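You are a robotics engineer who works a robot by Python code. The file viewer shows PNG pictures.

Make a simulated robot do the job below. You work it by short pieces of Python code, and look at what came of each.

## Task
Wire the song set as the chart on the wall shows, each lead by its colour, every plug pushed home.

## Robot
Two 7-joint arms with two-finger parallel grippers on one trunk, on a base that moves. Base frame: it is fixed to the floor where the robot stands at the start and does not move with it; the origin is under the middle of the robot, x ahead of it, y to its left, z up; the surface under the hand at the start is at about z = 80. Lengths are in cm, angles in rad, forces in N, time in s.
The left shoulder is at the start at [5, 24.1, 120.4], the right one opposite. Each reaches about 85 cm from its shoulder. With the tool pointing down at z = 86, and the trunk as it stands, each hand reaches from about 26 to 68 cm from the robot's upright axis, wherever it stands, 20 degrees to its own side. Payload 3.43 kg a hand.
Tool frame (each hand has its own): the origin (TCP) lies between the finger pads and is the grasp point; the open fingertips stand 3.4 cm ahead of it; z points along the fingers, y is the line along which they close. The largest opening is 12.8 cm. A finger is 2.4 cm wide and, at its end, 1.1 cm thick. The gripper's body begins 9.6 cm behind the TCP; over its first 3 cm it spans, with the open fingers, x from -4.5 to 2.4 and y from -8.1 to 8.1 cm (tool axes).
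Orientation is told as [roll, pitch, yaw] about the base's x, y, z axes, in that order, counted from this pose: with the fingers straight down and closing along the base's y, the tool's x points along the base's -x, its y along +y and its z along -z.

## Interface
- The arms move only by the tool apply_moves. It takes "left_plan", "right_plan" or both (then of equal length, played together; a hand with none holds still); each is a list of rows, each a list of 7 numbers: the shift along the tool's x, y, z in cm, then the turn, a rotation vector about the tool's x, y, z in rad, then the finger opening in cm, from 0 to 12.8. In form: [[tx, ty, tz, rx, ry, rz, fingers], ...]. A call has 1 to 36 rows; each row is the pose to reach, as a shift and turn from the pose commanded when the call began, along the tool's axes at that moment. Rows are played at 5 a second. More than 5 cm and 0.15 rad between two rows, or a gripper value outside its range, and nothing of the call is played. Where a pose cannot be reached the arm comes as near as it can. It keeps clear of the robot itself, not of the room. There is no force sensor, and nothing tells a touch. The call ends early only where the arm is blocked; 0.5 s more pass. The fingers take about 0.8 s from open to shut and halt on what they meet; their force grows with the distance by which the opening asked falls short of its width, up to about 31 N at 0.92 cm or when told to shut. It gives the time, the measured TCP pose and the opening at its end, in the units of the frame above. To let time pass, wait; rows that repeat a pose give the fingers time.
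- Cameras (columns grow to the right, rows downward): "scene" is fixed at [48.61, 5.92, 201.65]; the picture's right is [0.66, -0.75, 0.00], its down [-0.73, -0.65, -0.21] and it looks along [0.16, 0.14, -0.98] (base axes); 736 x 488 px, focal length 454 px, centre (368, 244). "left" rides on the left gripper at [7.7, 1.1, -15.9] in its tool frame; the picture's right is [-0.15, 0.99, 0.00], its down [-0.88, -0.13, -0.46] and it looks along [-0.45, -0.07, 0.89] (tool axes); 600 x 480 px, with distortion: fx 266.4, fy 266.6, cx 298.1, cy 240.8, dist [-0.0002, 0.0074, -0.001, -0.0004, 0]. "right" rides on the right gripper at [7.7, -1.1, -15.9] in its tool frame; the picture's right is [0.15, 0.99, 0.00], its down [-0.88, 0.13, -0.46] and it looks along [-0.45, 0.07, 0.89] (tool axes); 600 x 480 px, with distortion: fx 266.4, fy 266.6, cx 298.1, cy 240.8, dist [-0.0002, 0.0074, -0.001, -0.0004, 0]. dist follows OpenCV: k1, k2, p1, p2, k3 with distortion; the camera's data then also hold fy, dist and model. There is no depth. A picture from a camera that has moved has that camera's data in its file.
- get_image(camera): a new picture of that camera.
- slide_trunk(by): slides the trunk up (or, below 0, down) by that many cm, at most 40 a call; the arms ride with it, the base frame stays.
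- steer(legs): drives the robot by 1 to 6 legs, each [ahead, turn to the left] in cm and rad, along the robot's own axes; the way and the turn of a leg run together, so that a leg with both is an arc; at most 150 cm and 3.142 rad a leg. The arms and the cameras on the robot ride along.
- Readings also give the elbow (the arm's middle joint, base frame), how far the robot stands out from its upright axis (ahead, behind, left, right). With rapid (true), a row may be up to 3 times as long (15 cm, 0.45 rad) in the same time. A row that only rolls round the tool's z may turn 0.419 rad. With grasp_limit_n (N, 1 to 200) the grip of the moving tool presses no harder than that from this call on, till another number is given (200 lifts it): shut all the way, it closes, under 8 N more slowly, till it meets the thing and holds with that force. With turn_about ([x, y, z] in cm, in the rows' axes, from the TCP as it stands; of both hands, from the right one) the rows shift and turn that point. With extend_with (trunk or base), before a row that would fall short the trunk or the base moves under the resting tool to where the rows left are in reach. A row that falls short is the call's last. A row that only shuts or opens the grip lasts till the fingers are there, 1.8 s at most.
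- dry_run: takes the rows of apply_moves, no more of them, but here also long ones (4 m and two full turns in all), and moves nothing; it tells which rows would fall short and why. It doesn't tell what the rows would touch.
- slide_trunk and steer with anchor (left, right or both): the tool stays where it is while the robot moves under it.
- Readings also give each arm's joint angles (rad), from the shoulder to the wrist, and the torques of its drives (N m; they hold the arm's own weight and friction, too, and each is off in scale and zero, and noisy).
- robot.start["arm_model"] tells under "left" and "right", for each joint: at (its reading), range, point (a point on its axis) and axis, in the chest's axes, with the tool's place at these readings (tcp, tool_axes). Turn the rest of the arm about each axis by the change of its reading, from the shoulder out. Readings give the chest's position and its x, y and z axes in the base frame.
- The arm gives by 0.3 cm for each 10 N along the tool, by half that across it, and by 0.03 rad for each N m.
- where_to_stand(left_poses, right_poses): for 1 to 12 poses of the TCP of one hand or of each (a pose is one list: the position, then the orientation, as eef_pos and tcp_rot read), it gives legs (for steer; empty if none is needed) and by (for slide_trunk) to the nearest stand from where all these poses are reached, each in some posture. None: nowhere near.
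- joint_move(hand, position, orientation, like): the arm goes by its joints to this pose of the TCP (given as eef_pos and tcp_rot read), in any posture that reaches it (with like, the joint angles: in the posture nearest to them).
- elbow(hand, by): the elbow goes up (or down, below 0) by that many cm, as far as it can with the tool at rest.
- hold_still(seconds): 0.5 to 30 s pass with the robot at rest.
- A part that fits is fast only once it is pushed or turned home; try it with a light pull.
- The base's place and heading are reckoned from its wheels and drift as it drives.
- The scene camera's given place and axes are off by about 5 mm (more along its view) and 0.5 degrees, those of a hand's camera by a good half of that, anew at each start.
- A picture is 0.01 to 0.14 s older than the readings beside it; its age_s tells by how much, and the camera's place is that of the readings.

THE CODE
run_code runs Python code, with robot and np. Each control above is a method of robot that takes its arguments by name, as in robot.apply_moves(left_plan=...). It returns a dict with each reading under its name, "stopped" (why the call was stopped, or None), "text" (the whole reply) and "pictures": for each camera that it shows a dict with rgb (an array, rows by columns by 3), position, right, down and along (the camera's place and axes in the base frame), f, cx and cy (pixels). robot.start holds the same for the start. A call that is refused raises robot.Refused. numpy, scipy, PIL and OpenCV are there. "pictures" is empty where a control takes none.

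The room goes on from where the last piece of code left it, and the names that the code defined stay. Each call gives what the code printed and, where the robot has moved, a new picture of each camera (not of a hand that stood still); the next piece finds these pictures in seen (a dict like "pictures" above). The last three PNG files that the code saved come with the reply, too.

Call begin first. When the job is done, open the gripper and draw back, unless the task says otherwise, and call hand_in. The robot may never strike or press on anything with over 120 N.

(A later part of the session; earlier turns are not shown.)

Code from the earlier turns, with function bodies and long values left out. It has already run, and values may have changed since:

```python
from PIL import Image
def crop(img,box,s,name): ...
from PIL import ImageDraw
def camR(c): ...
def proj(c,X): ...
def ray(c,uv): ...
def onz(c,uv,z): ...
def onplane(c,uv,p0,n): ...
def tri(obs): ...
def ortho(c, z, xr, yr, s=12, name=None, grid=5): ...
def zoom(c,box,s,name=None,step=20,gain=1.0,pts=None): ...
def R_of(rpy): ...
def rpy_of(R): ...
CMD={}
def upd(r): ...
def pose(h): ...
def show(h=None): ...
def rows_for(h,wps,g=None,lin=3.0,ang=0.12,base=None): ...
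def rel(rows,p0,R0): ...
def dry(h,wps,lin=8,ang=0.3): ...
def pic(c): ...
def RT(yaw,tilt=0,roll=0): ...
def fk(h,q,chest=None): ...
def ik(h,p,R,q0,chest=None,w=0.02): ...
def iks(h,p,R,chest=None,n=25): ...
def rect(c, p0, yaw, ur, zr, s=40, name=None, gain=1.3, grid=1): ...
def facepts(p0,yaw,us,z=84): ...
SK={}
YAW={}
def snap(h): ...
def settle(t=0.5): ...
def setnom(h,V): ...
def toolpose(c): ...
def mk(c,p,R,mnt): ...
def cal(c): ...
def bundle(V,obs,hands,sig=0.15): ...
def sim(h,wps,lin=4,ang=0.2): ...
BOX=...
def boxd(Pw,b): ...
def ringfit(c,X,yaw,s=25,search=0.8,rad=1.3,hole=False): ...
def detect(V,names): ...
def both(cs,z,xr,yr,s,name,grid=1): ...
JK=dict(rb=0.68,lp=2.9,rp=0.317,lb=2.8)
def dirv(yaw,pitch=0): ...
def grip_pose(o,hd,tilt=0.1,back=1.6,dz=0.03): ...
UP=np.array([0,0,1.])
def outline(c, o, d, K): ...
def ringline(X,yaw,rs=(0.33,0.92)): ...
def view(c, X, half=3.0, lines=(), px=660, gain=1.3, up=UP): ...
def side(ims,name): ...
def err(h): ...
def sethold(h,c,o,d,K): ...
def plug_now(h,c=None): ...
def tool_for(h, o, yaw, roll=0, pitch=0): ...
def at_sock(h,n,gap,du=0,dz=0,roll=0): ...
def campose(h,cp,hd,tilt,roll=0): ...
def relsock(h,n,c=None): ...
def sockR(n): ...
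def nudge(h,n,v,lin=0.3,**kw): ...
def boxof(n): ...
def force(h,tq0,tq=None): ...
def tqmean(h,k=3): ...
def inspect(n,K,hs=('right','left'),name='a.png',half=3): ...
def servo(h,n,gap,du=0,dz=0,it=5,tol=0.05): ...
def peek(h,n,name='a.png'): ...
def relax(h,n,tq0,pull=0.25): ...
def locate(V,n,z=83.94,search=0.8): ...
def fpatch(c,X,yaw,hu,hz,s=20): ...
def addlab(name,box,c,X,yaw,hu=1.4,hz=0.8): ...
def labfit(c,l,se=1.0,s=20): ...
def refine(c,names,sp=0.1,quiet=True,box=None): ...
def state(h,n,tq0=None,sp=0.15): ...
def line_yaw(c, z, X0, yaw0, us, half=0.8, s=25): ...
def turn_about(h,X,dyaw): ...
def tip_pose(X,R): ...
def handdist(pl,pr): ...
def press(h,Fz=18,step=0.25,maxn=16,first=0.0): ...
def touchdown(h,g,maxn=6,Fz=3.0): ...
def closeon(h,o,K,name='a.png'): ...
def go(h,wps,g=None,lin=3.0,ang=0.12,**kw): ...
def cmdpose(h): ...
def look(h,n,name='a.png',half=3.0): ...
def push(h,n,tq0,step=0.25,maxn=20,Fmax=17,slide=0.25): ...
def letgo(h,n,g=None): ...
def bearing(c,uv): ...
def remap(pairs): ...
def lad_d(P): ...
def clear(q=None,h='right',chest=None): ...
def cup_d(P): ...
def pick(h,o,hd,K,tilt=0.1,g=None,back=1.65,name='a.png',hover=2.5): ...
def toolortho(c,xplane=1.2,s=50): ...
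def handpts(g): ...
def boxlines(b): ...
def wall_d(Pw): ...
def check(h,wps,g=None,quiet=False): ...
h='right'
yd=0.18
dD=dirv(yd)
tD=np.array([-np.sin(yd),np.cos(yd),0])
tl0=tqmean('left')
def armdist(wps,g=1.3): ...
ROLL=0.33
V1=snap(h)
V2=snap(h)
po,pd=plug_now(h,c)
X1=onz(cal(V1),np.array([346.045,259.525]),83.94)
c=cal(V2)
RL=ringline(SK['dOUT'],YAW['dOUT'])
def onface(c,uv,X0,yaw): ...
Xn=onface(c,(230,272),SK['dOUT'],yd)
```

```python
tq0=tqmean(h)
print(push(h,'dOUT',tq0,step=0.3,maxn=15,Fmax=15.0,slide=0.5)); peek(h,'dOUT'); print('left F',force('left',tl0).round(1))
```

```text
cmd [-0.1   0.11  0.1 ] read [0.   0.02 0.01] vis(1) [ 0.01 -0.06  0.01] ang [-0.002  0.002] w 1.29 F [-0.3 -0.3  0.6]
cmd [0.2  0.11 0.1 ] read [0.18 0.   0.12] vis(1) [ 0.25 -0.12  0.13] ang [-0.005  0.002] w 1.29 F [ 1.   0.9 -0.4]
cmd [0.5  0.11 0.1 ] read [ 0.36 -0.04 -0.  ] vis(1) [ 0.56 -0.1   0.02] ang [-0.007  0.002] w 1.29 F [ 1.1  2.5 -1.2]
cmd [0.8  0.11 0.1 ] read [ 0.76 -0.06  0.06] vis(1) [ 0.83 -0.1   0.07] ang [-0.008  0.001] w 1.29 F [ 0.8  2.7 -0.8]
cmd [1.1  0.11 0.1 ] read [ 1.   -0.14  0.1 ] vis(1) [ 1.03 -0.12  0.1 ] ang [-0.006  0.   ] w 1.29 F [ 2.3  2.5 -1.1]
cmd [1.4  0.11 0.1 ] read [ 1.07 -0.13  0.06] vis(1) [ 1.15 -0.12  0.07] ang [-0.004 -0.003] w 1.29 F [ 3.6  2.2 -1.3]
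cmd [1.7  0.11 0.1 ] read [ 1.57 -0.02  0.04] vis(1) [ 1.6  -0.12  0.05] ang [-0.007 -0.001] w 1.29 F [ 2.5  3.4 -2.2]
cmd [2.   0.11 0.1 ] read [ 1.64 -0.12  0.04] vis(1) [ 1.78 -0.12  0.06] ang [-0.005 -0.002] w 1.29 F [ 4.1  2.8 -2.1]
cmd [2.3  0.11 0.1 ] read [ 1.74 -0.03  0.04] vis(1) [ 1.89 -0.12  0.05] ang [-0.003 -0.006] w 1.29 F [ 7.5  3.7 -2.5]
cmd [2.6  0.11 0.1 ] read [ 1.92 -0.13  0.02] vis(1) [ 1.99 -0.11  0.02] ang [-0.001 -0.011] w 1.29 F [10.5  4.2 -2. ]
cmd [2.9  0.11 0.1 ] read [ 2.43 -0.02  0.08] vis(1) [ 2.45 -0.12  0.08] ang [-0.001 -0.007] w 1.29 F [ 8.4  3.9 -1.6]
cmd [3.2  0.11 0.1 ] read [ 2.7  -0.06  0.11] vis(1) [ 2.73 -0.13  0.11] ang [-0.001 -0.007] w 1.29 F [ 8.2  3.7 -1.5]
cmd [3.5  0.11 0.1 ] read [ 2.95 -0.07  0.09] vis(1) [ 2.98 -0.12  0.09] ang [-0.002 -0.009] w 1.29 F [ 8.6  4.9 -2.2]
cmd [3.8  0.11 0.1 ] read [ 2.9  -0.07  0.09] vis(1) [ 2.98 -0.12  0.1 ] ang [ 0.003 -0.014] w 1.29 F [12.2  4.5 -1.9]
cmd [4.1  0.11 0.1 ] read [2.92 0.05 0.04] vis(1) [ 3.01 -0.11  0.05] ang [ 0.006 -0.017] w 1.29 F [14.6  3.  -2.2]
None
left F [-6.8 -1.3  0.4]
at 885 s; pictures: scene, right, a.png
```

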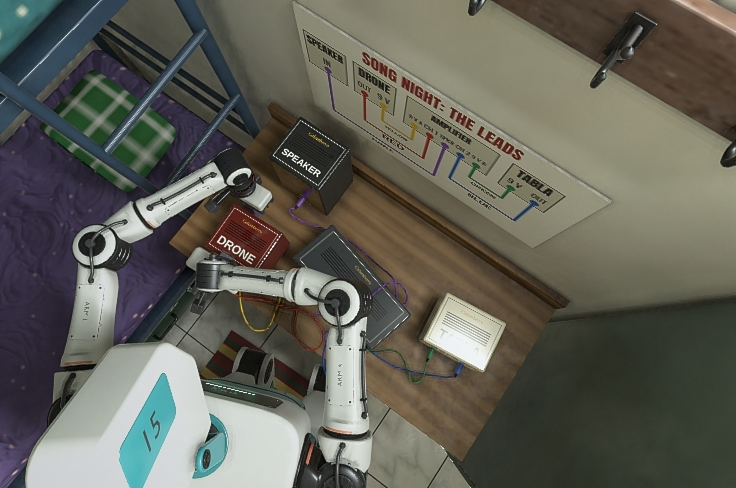

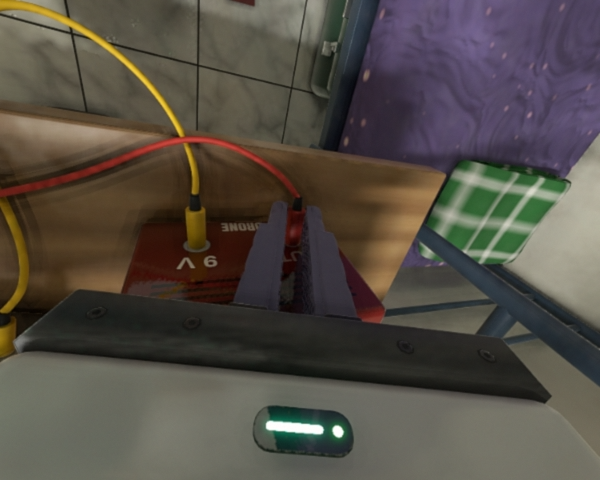

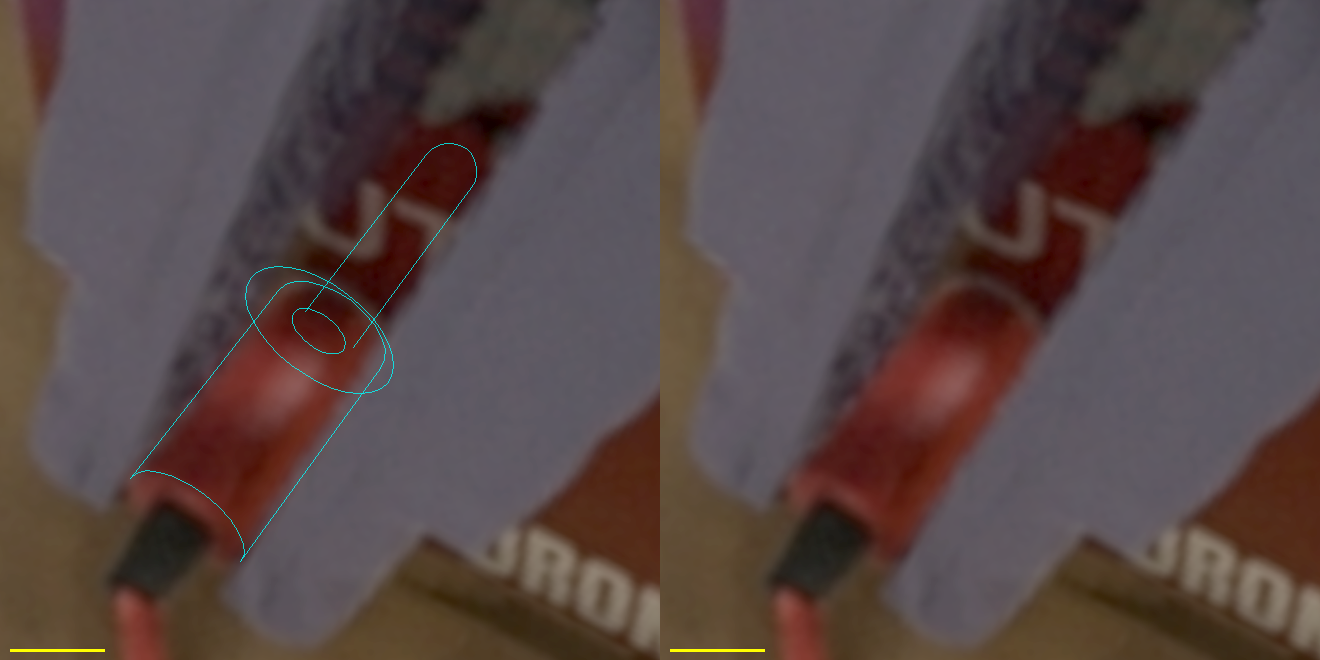

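```python
nudge(h,'dOUT',[0.15,-0.12,0],lin=0.1); settle(); state(h,'dOUT',tq0)
nudge(h,'dOUT',[-0.8,0,0],lin=0.2); settle(); state(h,'dOUT',tq0)
p,R=CMD['left']; go('left',[(p+0.8*dD,R)],g=0,lin=0.3); settle()
relax(h,'dOUT',tq0)
p,R=CMD[h]; b=-R[:,2]; armdist([(p-0.5*dD+b,R),(p-0.7*dD+4*b,R)],2.66)
letgo(h,'dOUT'); inspect('dOUT',JK,hs=('right',))
```

```text
cmd [ 4.25 -0.01  0.1 ] read [3.   0.09 0.02] vis(1) [ 3.03 -0.11  0.02] ang [ 0.009 -0.023] w 1.29 F [16.8  0.6 -1.6]
cmd [ 3.45 -0.01  0.1 ] read [2.97 0.02 0.04] vis(1) [ 3.03 -0.12  0.04] ang [ 0.001 -0.008] w 1.29 F [ 5.3 -0.4 -0.6]
cmd [ 3.45 -0.01  0.1 ] read [ 3.04 -0.    0.07] vis(1) [ 3.02 -0.12  0.07] ang [ 0.001 -0.007] w 1.29 F [ 4.9 -0.4 -0.5]
cmd [ 3.04 -0.01  0.1 ] read [3.04 0.05 0.08] vis(1) [ 3.02 -0.13  0.08] ang [-0.001 -0.001] w 1.29 F [ 0.7 -2.9  1.3]
pull cmd [ 2.79 -0.01  0.1 ] read [3.02 0.03 0.08] vis(1) [ 3.02 -0.13  0.08] ang [-0.002  0.003] w 1.29 F [-2.2 -3.4  1. ]
cmd [ 3.24 -0.01  0.1 ] read [3.08 0.   0.08] vis(1) [ 3.01 -0.13  0.07] ang [ 0.002 -0.001] w 1.29 F [ 2.  -3.6  1.1]
arm-arm (array([36.9, 46.3, 90.4]), np.float64(3.9), np.float64(0.8), np.float64(6.6))
at 897 s; pictures: scene, right, left, a.png
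```

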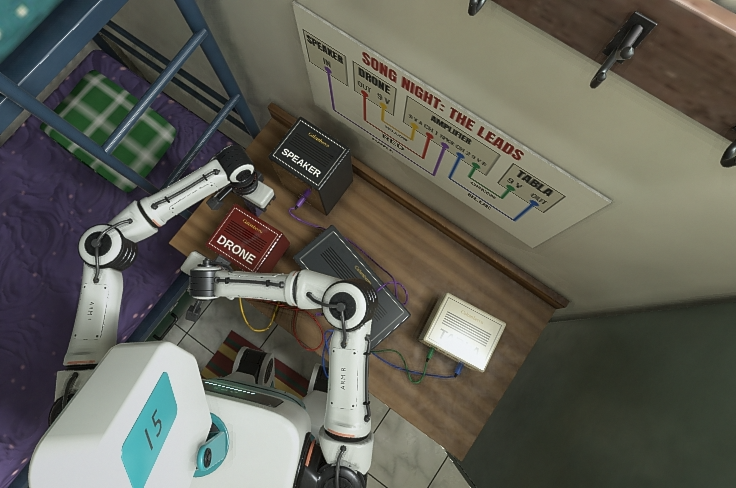

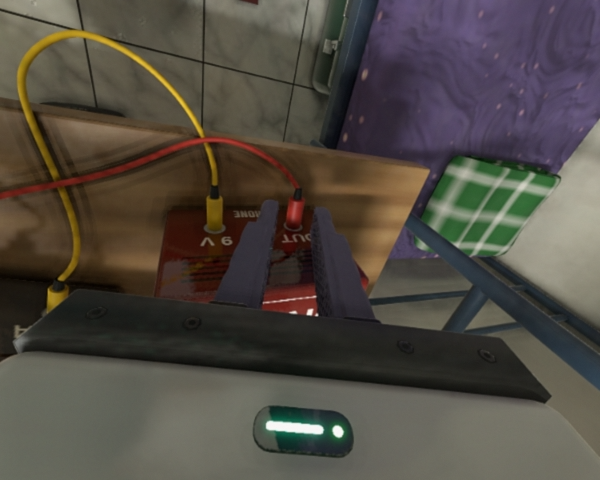

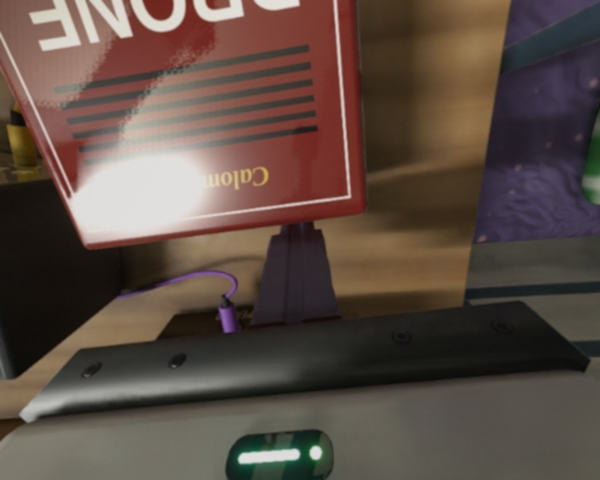

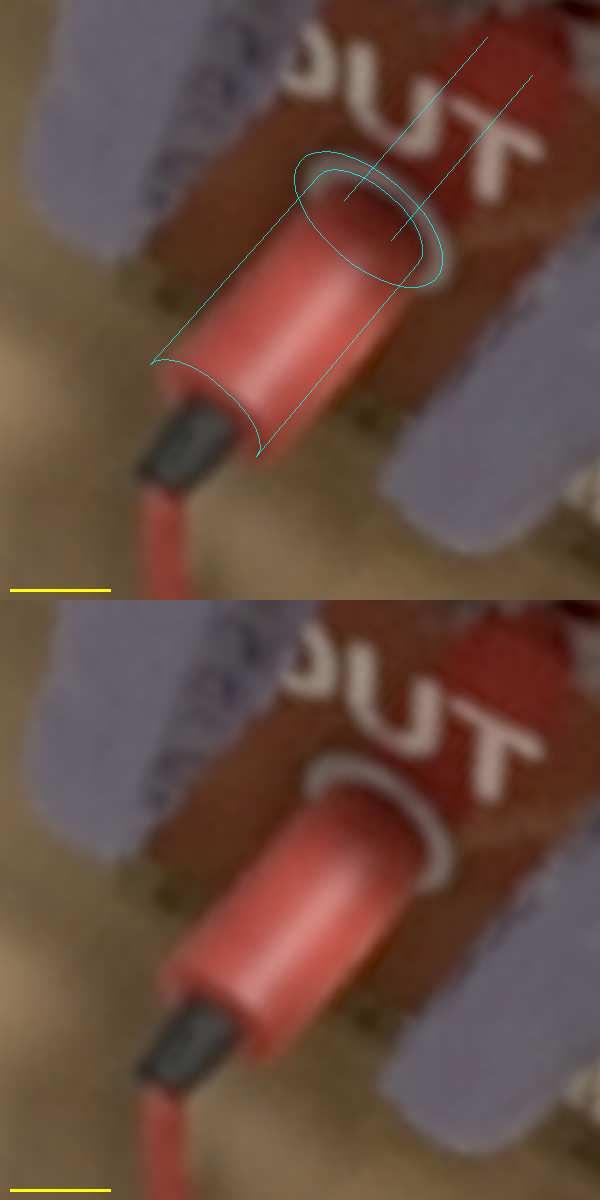

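```python
p,R=CMD[h]
w=[(p-2*dD-5*tD+1.5*UP,R),([38,30,99],RT(0.3,0.1,0.1)),([46,14,106],RT(0.3,0.1))]
armdist(w,2.7); check(h,w,2.7); dry(h,w); go(h,w,lin=1.5); settle()
fc=(SK['dOUT']-3.5*tD); fc[2]=84.6; print('front centre',fc)
RP=RT(0.18,0.25)
pp_,_=tip_pose(fc-(1.2*np.cos(0.25)+0.8)*dD-0.3*UP,RP)
p,R=CMD['left']
wl=[(p+0.5*dD+11*UP,R),([44,49,101],RT(0.18,0.1)),(pp_+12*UP-1*dD,RP),(pp_+5*UP-0.5*dD,RP)]
check('left',wl+[(pp_,RP)],1.6); sim('left',wl+[(pp_,RP),(pp_+6.5*dD,RP)]); dry('left',wl+[(pp_,RP),(pp_+6.5*dD,RP)])
print([round(handdist(x,CMD['right']),1) for x in wl])
go('left',wl[:2],g=0,lin=1.5); go('left',wl[2:],g=1.6,lin=1.5); settle(); show()
```

```text
arm-arm (array([36.5, 44.5, 90.9]), np.float64(5.4), np.float64(2.2), np.float64(7.3))
near: {'drone': (1.71, [36.6, 45.0, 90.8])}
every row is in reach
front centre [39.988 45.569 84.6  ]
near: {'drone': (0.62, [37.2, 45.1, 87.6])}
sim: cupboard clearance 4.1 err 0.0 end q [ 1.545  0.734 -1.646  2.056  1.297 -1.364  1.023] elbow [ 15.868  65.534 112.771]
every row is in reach
[np.float64(22.9), np.float64(18.3), np.float64(16.3), np.float64(17.1)]
left pos [36.59, 45.01, 92.67] rot [-0.001, -0.25, 0.181] w 1.57 elb [11.66, 66.81, 114.98] q [1.658, 0.881, -1.58, 2.332, 1.428, -1.466, 1.131] tq [9.42, 0.7, 5.31, -0.27, -0.35, 0.04, -0.02]
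right pos [45.82, 13.99, 105.84] rot [0.005, -0.101, 0.3] w 2.65 elb [54.46, -14.79, 126.24] q [2.18, 0.822, -1.566, 2.283, 2.079, -1.646, 1.688] tq [8.35, -0.92, 3.79, -3.42, -0.24, -0.2, 0.07]
t 910.0 base [11.49, 13.35, 0.514] chest [11.77, 13.34, 113.26]
at 910 s; pictures: scene, right, left
```

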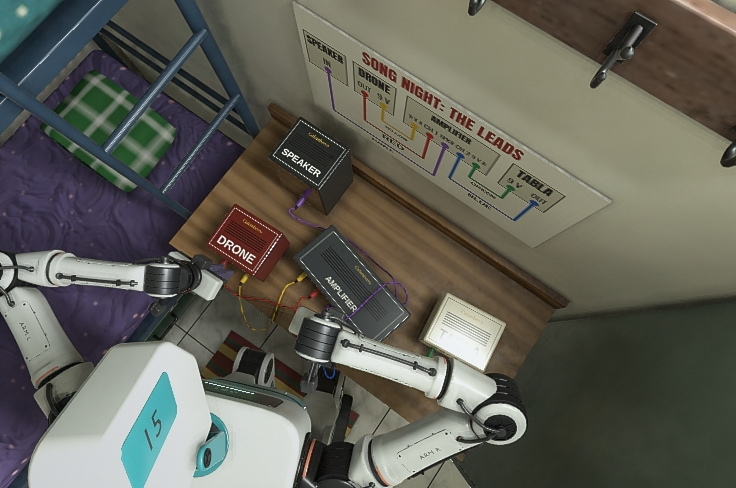

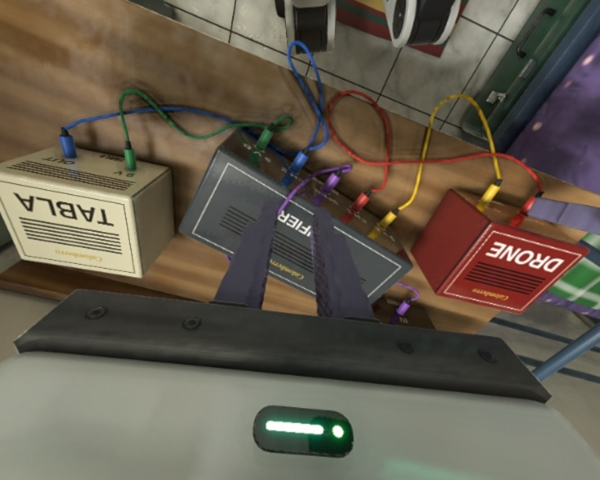

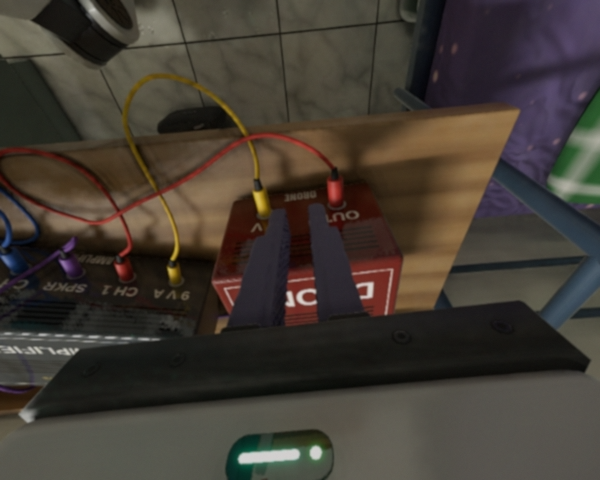

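```python
go('left',[(pp_,RP)],g=1.6,lin=0.7); settle(); tl0=tqmean('left')
ims=[Image.fromarray(snap('left')['rgb'])]
for s in (1.2,2.0,3.0,4.0):
    go('left',[(pp_+s*dD,RP)],g=1.6,lin=0.25); settle()
    F=force('left',tl0); q_,_=pose('left'); print(s,'read %.2f'%((q_-pp_)@dD),'F',(sockR('dOUT').T@F).round(1))
    if F@dD>22: break
ims.append(Image.fromarray(snap('left')['rgb'])); side(ims,'a.png')
```

```text
1.2 read 0.78 F [ 4.1 -0.1  0.3]
2.0 read 1.57 F [ 9.7 -0.2 -0.1]
3.0 read 2.45 F [ 9.6 -0.1  1.2]
4.0 read 3.45 F [ 8.1 -0.1  1.4]
at 921 s; pictures: scene, left, a.png
```

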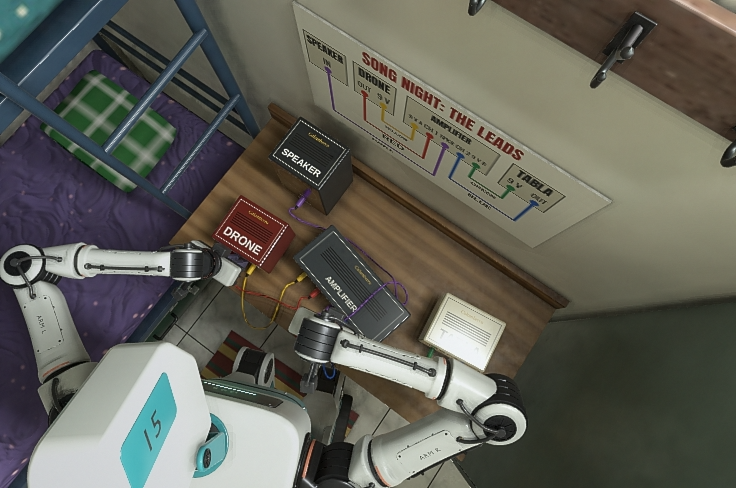

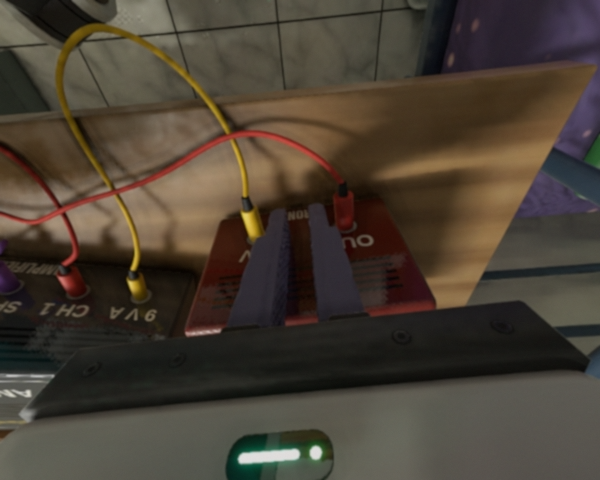

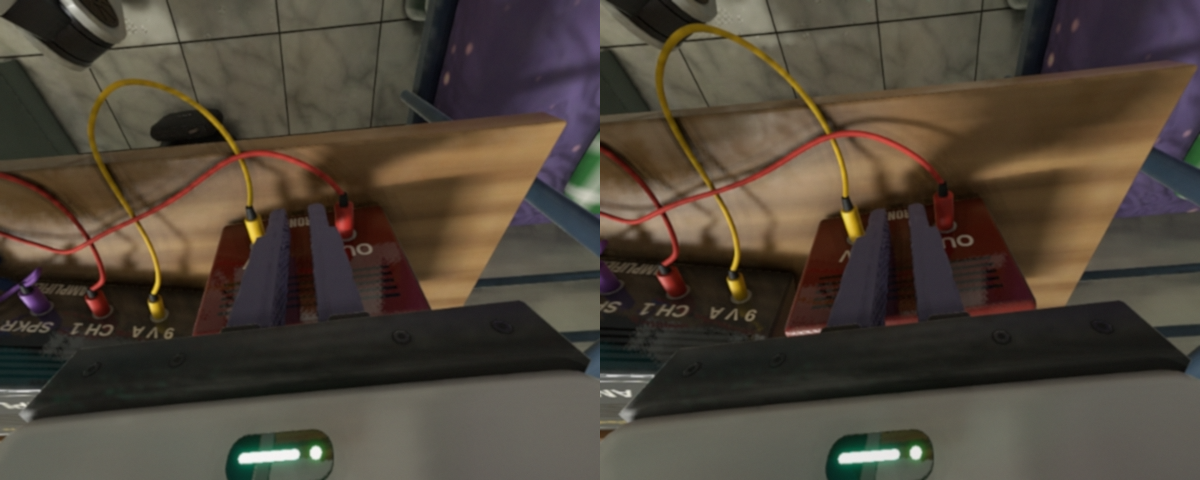

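```python
for s in (5.0,6.0,6.9):
    go('left',[(pp_+s*dD,RP)],g=1.6,lin=0.25); settle()
    F=force('left',tl0); q_,_=pose('left'); print(s,'read %.2f'%((q_-pp_)@dD),'F',(sockR('dOUT').T@F).round(1))
    if F@dD>16: break
p,R=CMD['left']
go('left',[(p-1.2*dD,R),(p-2*dD+5*UP,R),(p-4*dD+13*UP,R)],g=1.6,lin=0.8); settle()
S=snap('scene'); S0=robot.start['pictures']['scene']
cr_=lambda s:Image.fromarray(s['rgb'][100:420,160:560]).resize((1000,800),Image.LANCZOS)
side([cr_(S0),cr_(S)],'a.png')
Image.blend(cr_(S0),cr_(S),0.5).save('b.png')
```

```text
5.0 read 4.58 F [ 7.6 -0.1  1.8]
6.0 read 5.42 F [ 8.5 -0.2  2.5]
6.9 read 6.38 F [ 8.4 -0.2  3. ]
at 930 s; pictures: scene, left, a.png, b.png
```

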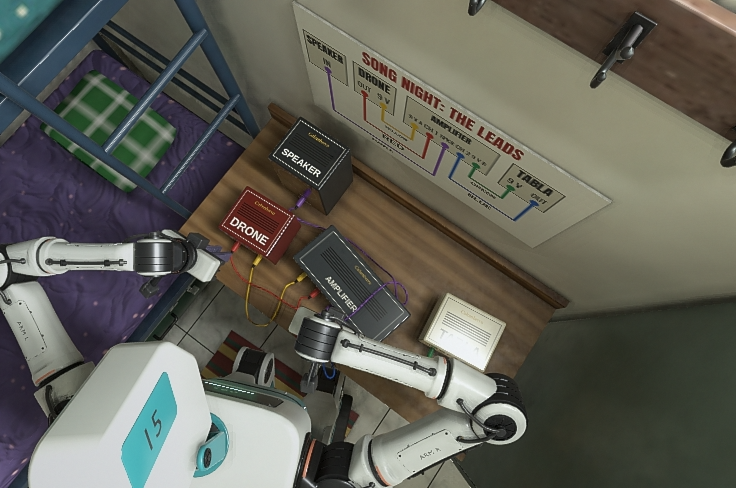

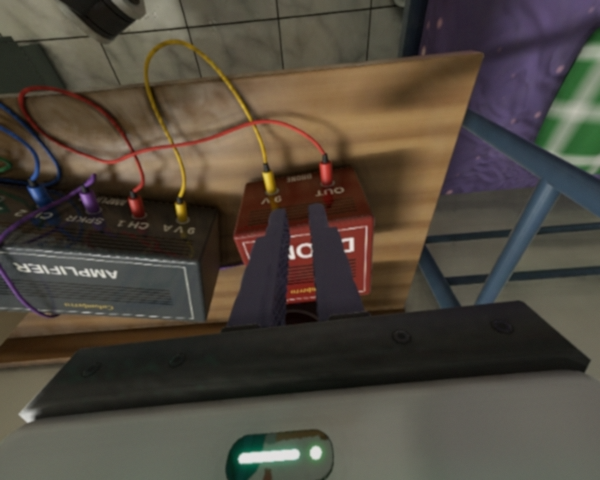

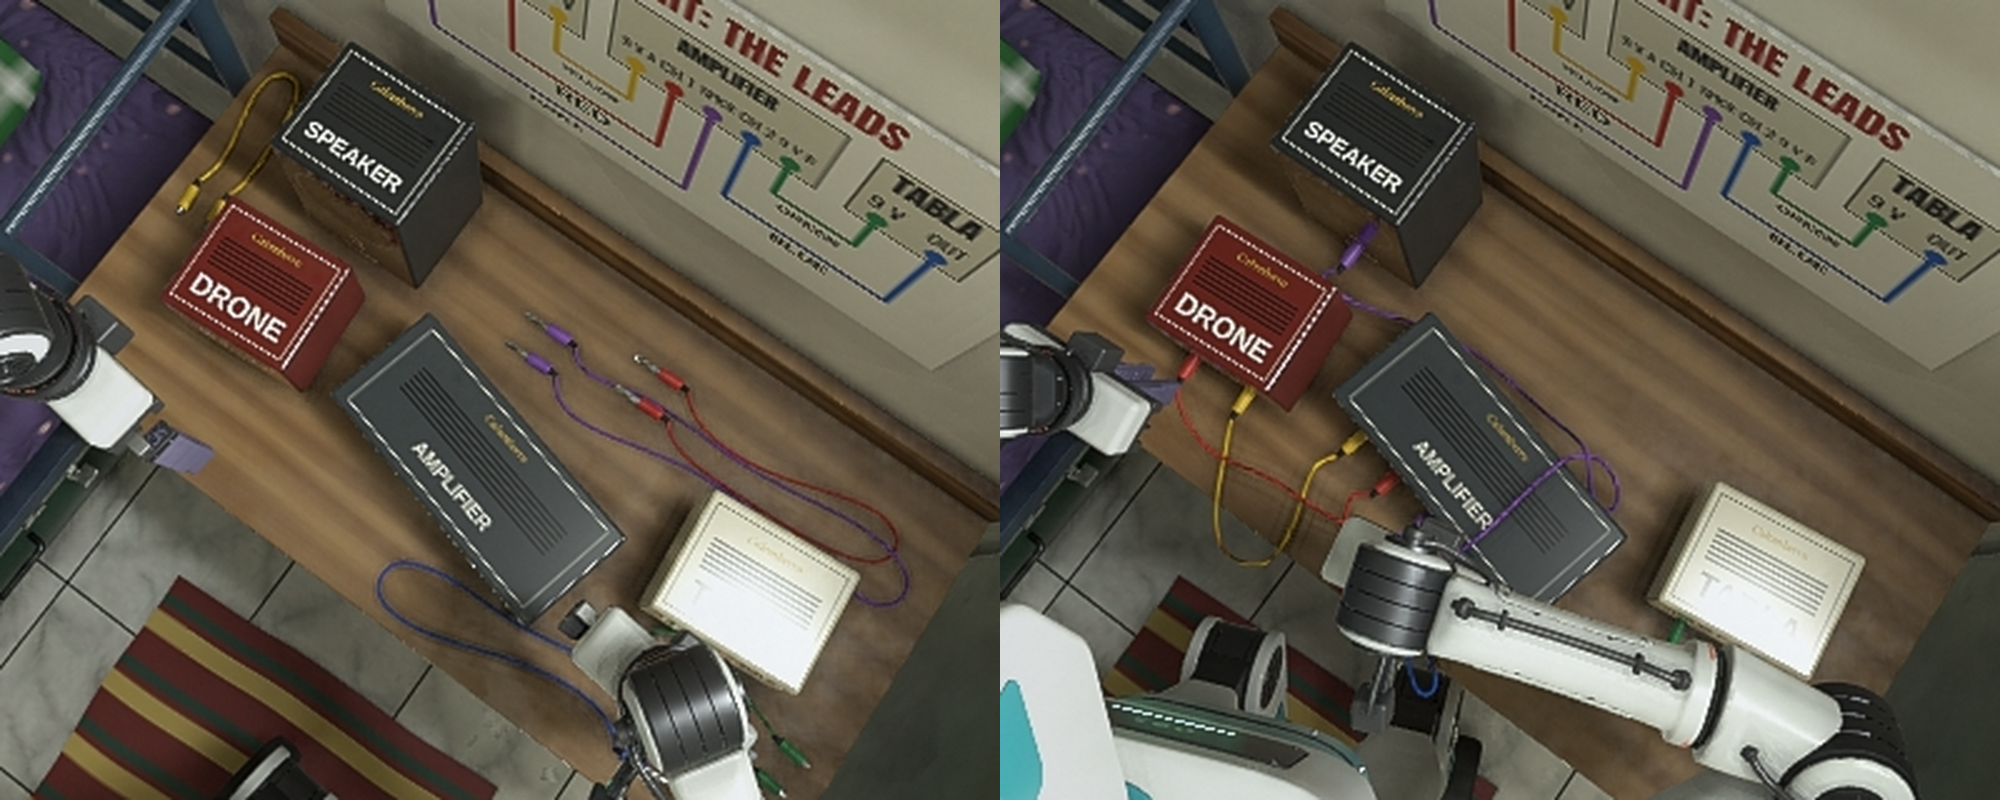

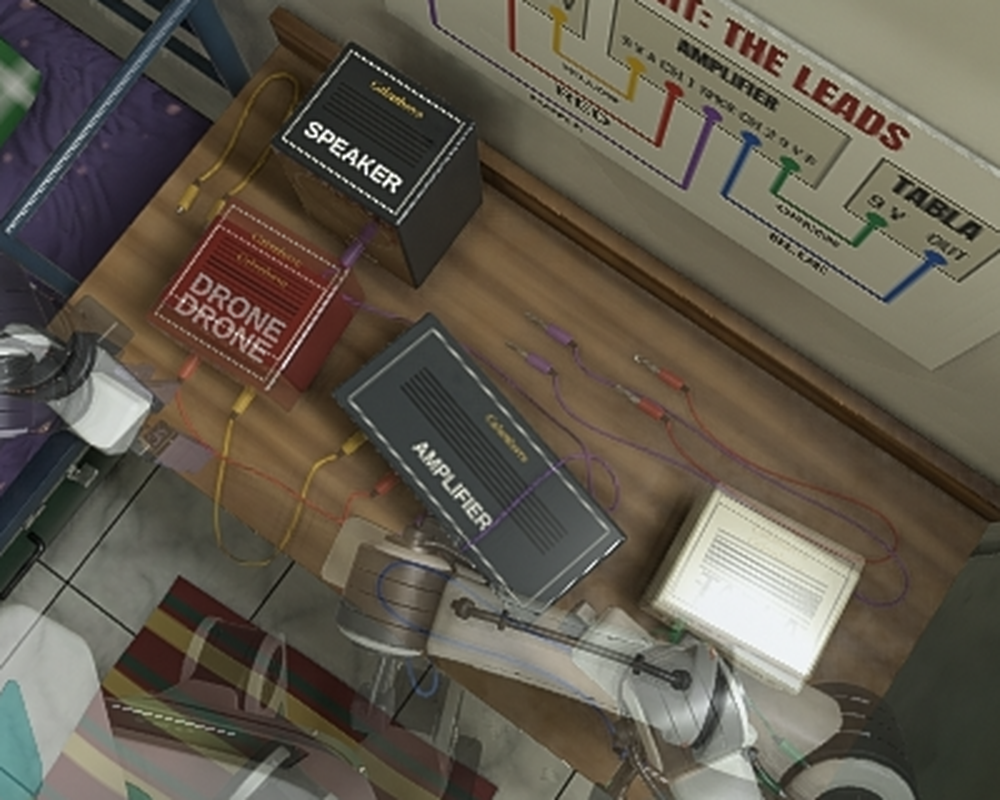

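```python
SK['dOUT']=SK['dOUT']+5.65*dD; SK['d9V']=SK['dOUT']-7.0*tD; BOX['drone'][0]=39.99+5.65*dD[0]; BOX['drone'][1]=45.57+5.65*dD[1]
wl=[([42,46,97],RT(0.18,0.1))]
check('left',wl,9); go('left',wl,g=9,lin=1.5); settle(); FV={}
cL=cal(snap('left'))
for n in ('dOUT','d9V'): FV[n]=cL
wl=[([32,52,103],RT(-0.2,0.4)),([27,56,103],RT(-0.4,0.5))]
check('left',wl,9); sim('left',wl); go('left',wl,g=9,lin=2)
for names,X,R in [(('9VA','CH1'),[46.5,28.5,99],RT(-0.124,0.05)),(('SPKR','CH2','9VB'),[45.5,15,100],RT(-0.124,0.0))]:
    w=[(X,R)]; check(h,w,11); dry(h,w); sim(h,w)
    go(h,w,g=11,lin=2); settle(); c=cal(snap(h))
    for n in names: FV[n]=c
def tile(n):
    im=view(FV[n],SK[n]-1.0*dirv(YAW[n]),3.6,px=400,gain=1.4); ImageDraw.Draw(im).text((5,5),n,fill=(255,255,0)); return im
side([tile(n) for n in ('dOUT','d9V')],'a.png'); side([tile(n) for n in ('9VA','CH1','SPKR','CH2','9VB')],'b.png')
```

```text
near: {'drone': (2.83, [42.0, 46.0, 97.0])}
near: {}
sim: cupboard clearance 3.5 err 0.0 end q [ 1.765  1.653 -1.344  2.302  1.956 -1.402 -0.211] elbow [-11.606  63.592 113.748]
near: {}
every row is in reach
sim: cupboard clearance 16.1 err 0.0 end q [ 2.014  0.343 -1.744  1.882  1.921 -1.46   2.116] elbow [ 55.701   0.628 125.909]
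near: {}
every row is in reach
sim: cupboard clearance 14.3 err 0.0 end q [ 2.093  0.792 -1.717  2.295  1.996 -1.507  2.098] elbow [ 55.609 -13.288 124.705]
at 940 s; pictures: scene, right, left, a.png, b.png
```

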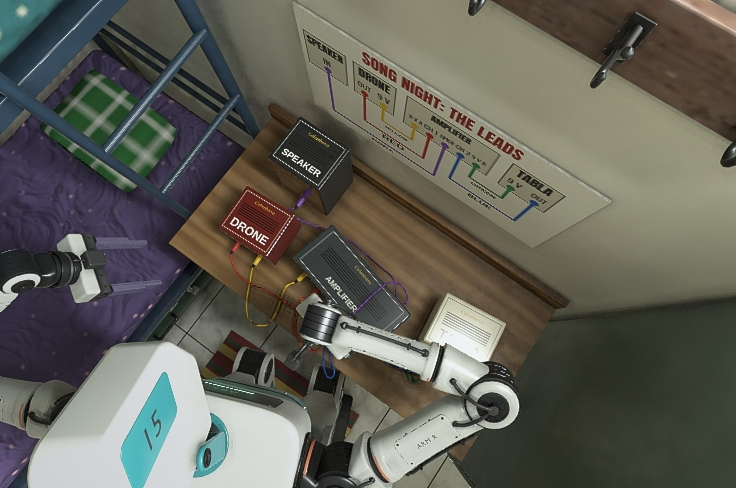

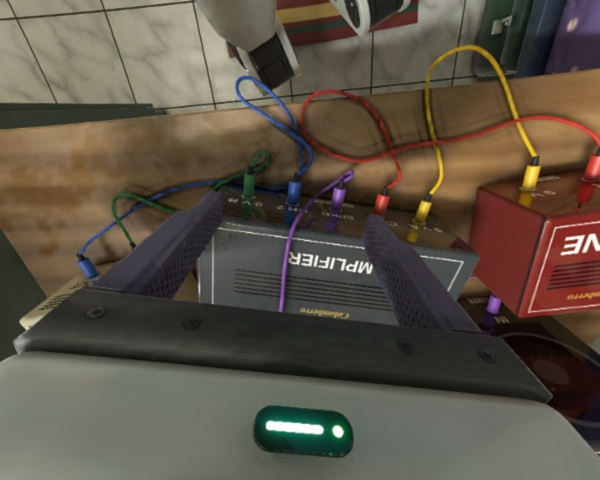

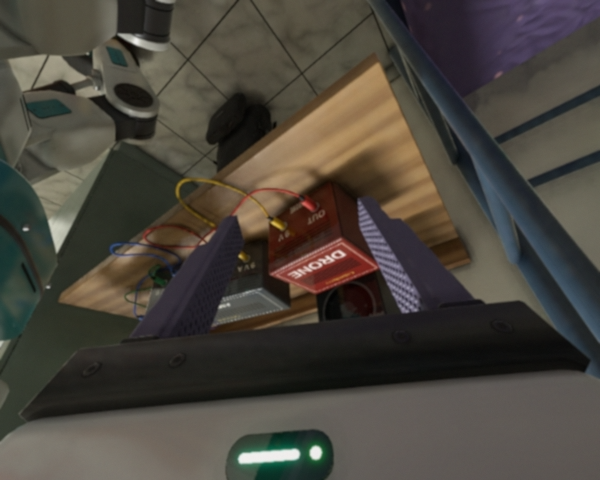

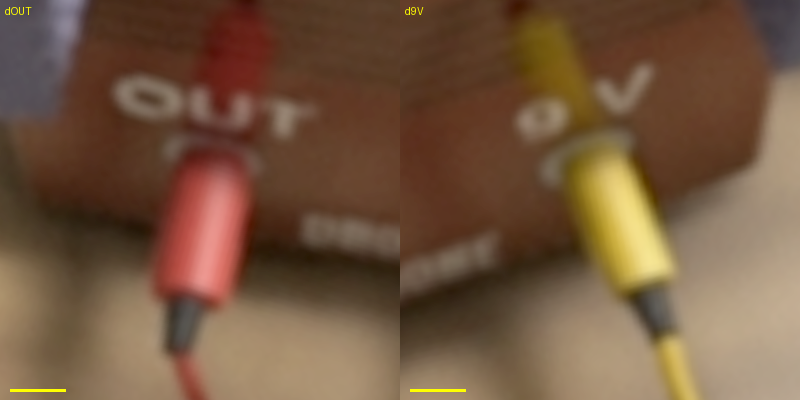

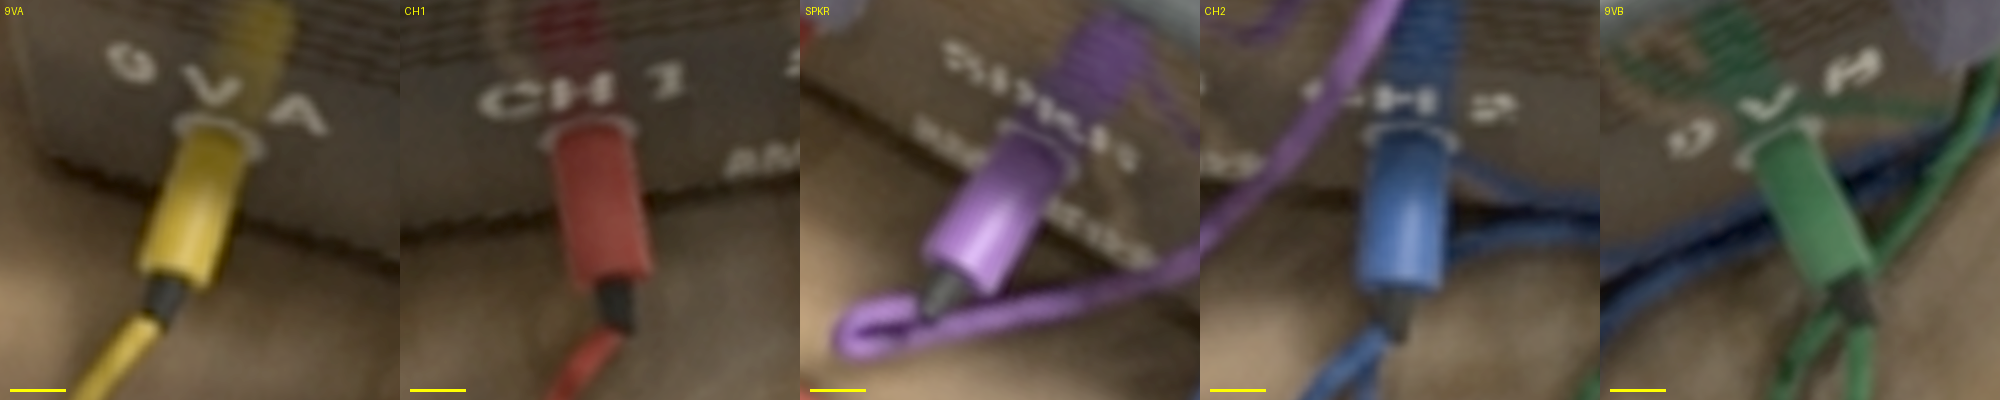

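```python
print(SK['t9V'],SK['tOUT'])
for X,R in [([56,0,103],RT(0.2,0.0)),([57,-4,102],RT(0.2,0.0,-0.2)),([55,4,102],RT(-0.3,0.1,-0.3))]:
    w=[([49,10,106],RT(0.1,0)),(X,R)]; print(X); check(h,w,11); sim(h,w); dry(h,w)
```

```text
[58.607 -5.94  83.94 ] [ 60.441 -13.727  83.94 ]
[56, 0, 103]
near: {}
sim: cupboard clearance 0.6 err 0.0 end q [ 2.112  1.363 -1.666  2.188  1.922 -1.856  1.182] elbow [ 48.805 -27.732 117.501]
every row is in reach
[57, -4, 102]
near: {}
sim: cupboard clearance 0.8 err 0.0 end q [ 2.113  1.358 -1.72   2.204  1.811 -1.992  1.162] elbow [ 48.951 -27.596 117.498]
every row is in reach
[55, 4, 102]
near: {}
sim: cupboard clearance 8.6 err 0.0 end q [ 2.123  0.98  -1.824  2.109  1.945 -1.915  1.924] elbow [ 54.16  -18.682 122.855]
every row is in reach
at 940 s; pictures: scene
```

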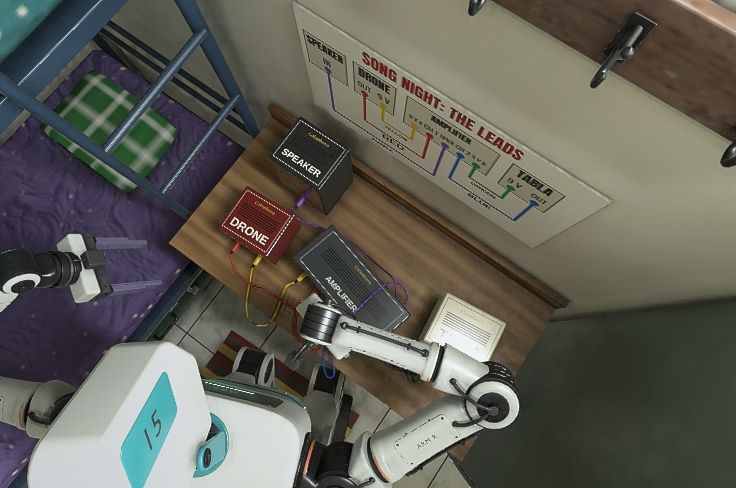

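```python
w=[([48,12,105],RT(0.0,0)),([54,3,102],RT(-0.1,0.05,-0.3))]
check(h,w,0); sim(h,w); dry(h,w)
go(h,w[:1],g=11,lin=2); go(h,w[1:],g=0,lin=1.5); settle(); print(clear()); c=cal(snap(h))
for n in ('t9V','tOUT'): FV[n]=c
w=[([53,16,107],RT(0.3,0.1)),([58,32,101],RT(0.9,0.3))]
check(h,w,0); sim(h,w); dry(h,w)
go(h,w,g=0,lin=2); settle(); c=cal(snap(h)); FV['sIN']=c
w=[([60,36,101],RT(0.7,0.15))]
if check(h,w,8)>1.0:
    go(h,w,g=8,lin=1.5); settle(); FV['sIN']=cal(snap(h))
side([tile(n).resize((600,600)) for n in ('t9V','tOUT','sIN')],'a.png')
```

```text
near: {}
sim: cupboard clearance 7.9 err 0.0 end q [ 2.125  1.026 -1.798  2.174  1.946 -1.924  1.744] elbow [ 53.675 -19.928 122.318]
every row is in reach
7.7
near: {}
sim: cupboard clearance 9.3 err 0.0 end q [ 1.946  0.482 -1.712  1.746  1.674 -1.355  0.876] elbow [ 57.122  -3.324 123.506]
every row is in reach
near: {}
at 950 s; pictures: scene, right, a.png
```

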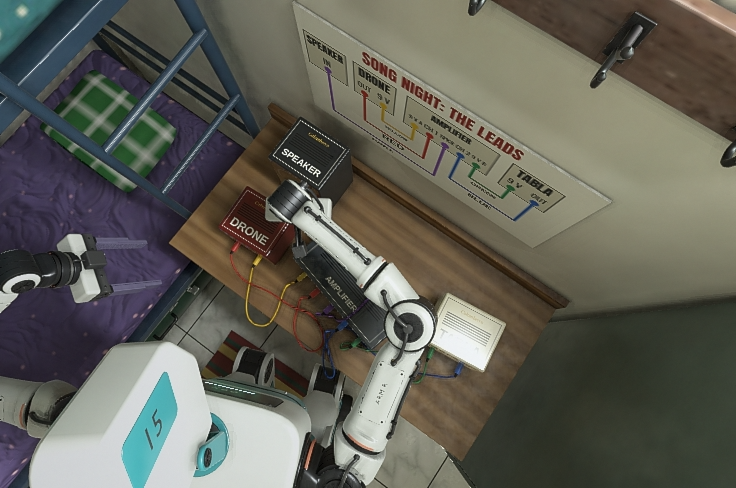

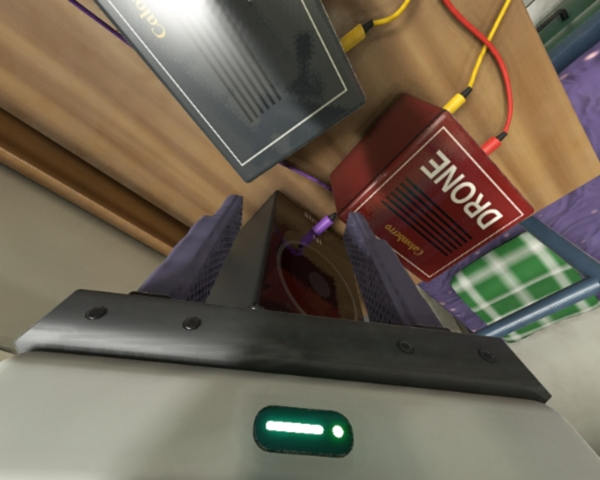

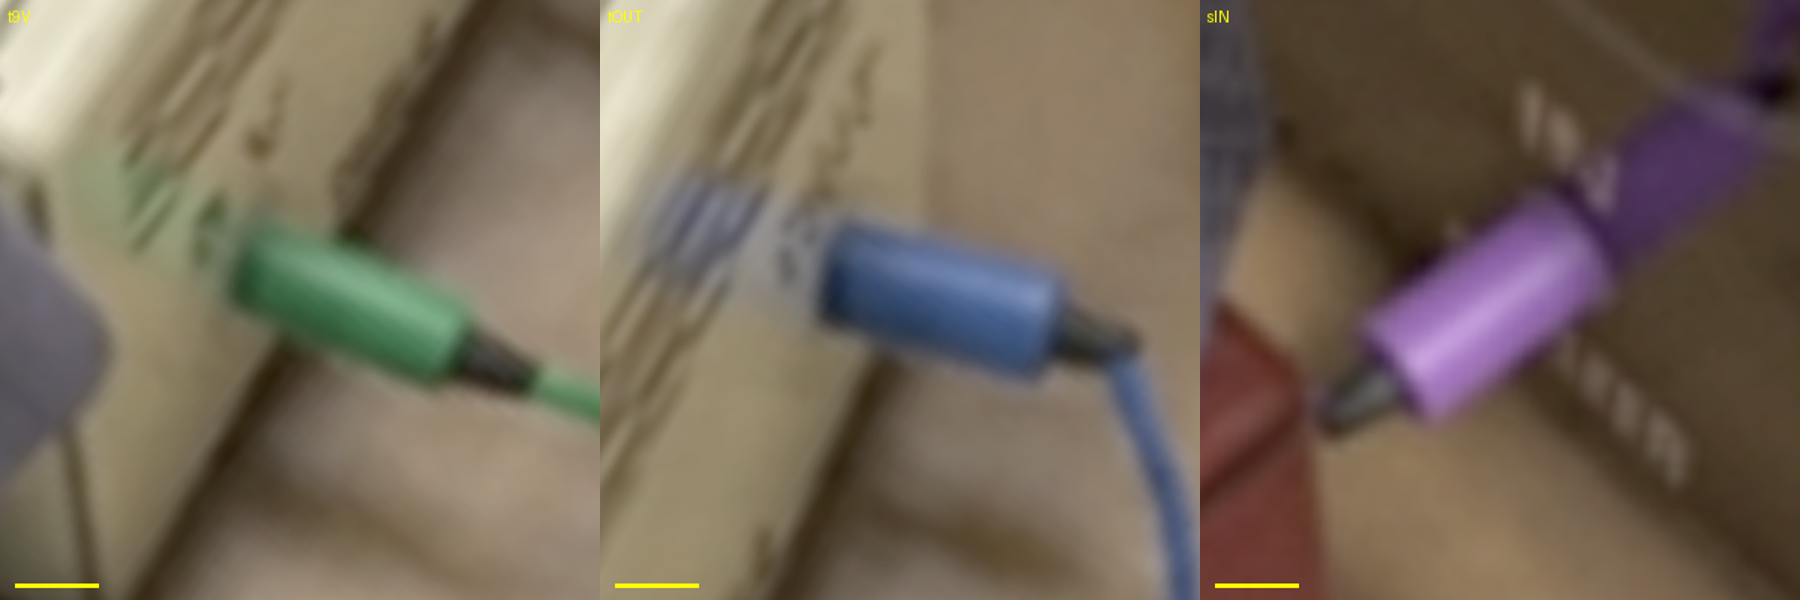

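```python
w=[([55,30,108],RT(0.6,0.1)),([44,22,114],RT(0.5,0.05))]
check(h,w,8); sim(h,w); dry(h,w)
go(h,w,g=9,lin=2); settle()
upd(robot.hold_still(seconds=3)); show(); print(clear(),clear(h='left'))
S=snap('scene'); Image.fromarray(S['rgb'][0:440,140:640]).resize((1250,1100),Image.LANCZOS).save('a.png')
Image.fromarray(snap(h)['rgb']).rotate(180).resize((1200,960),Image.LANCZOS).save('b.png')
```

```text
near: {}
sim: cupboard clearance 21.6 err 0.0 end q [ 2.27   0.501 -1.512  1.884  2.235 -1.729  1.467] elbow [ 53.128  -6.175 131.403]
every row is in reach
left pos [26.98, 55.95, 102.96] rot [0.001, -0.504, -0.403] w 8.95 elb [-11.67, 63.58, 113.49] q [1.695, 1.66, -1.274, 2.307, 1.962, -1.395, -0.216] tq [3.77, -0.58, 4.86, -1.5, -0.06, 0.5, -0.02]
right pos [44.02, 22.09, 114.09] rot [-0.007, -0.053, 0.501] w 8.94 elb [53.17, -6.12, 131.54] q [2.264, 0.499, -1.508, 1.883, 2.225, -1.737, 1.468] tq [9.36, 1.08, 3.8, -3.92, -0.16, -0.19, 0.04]
t 956.3 base [11.49, 13.35, 0.514] chest [11.61, 13.32, 113.17]
21.7 3.7
at 956 s; pictures: scene, right, a.png, b.png
```

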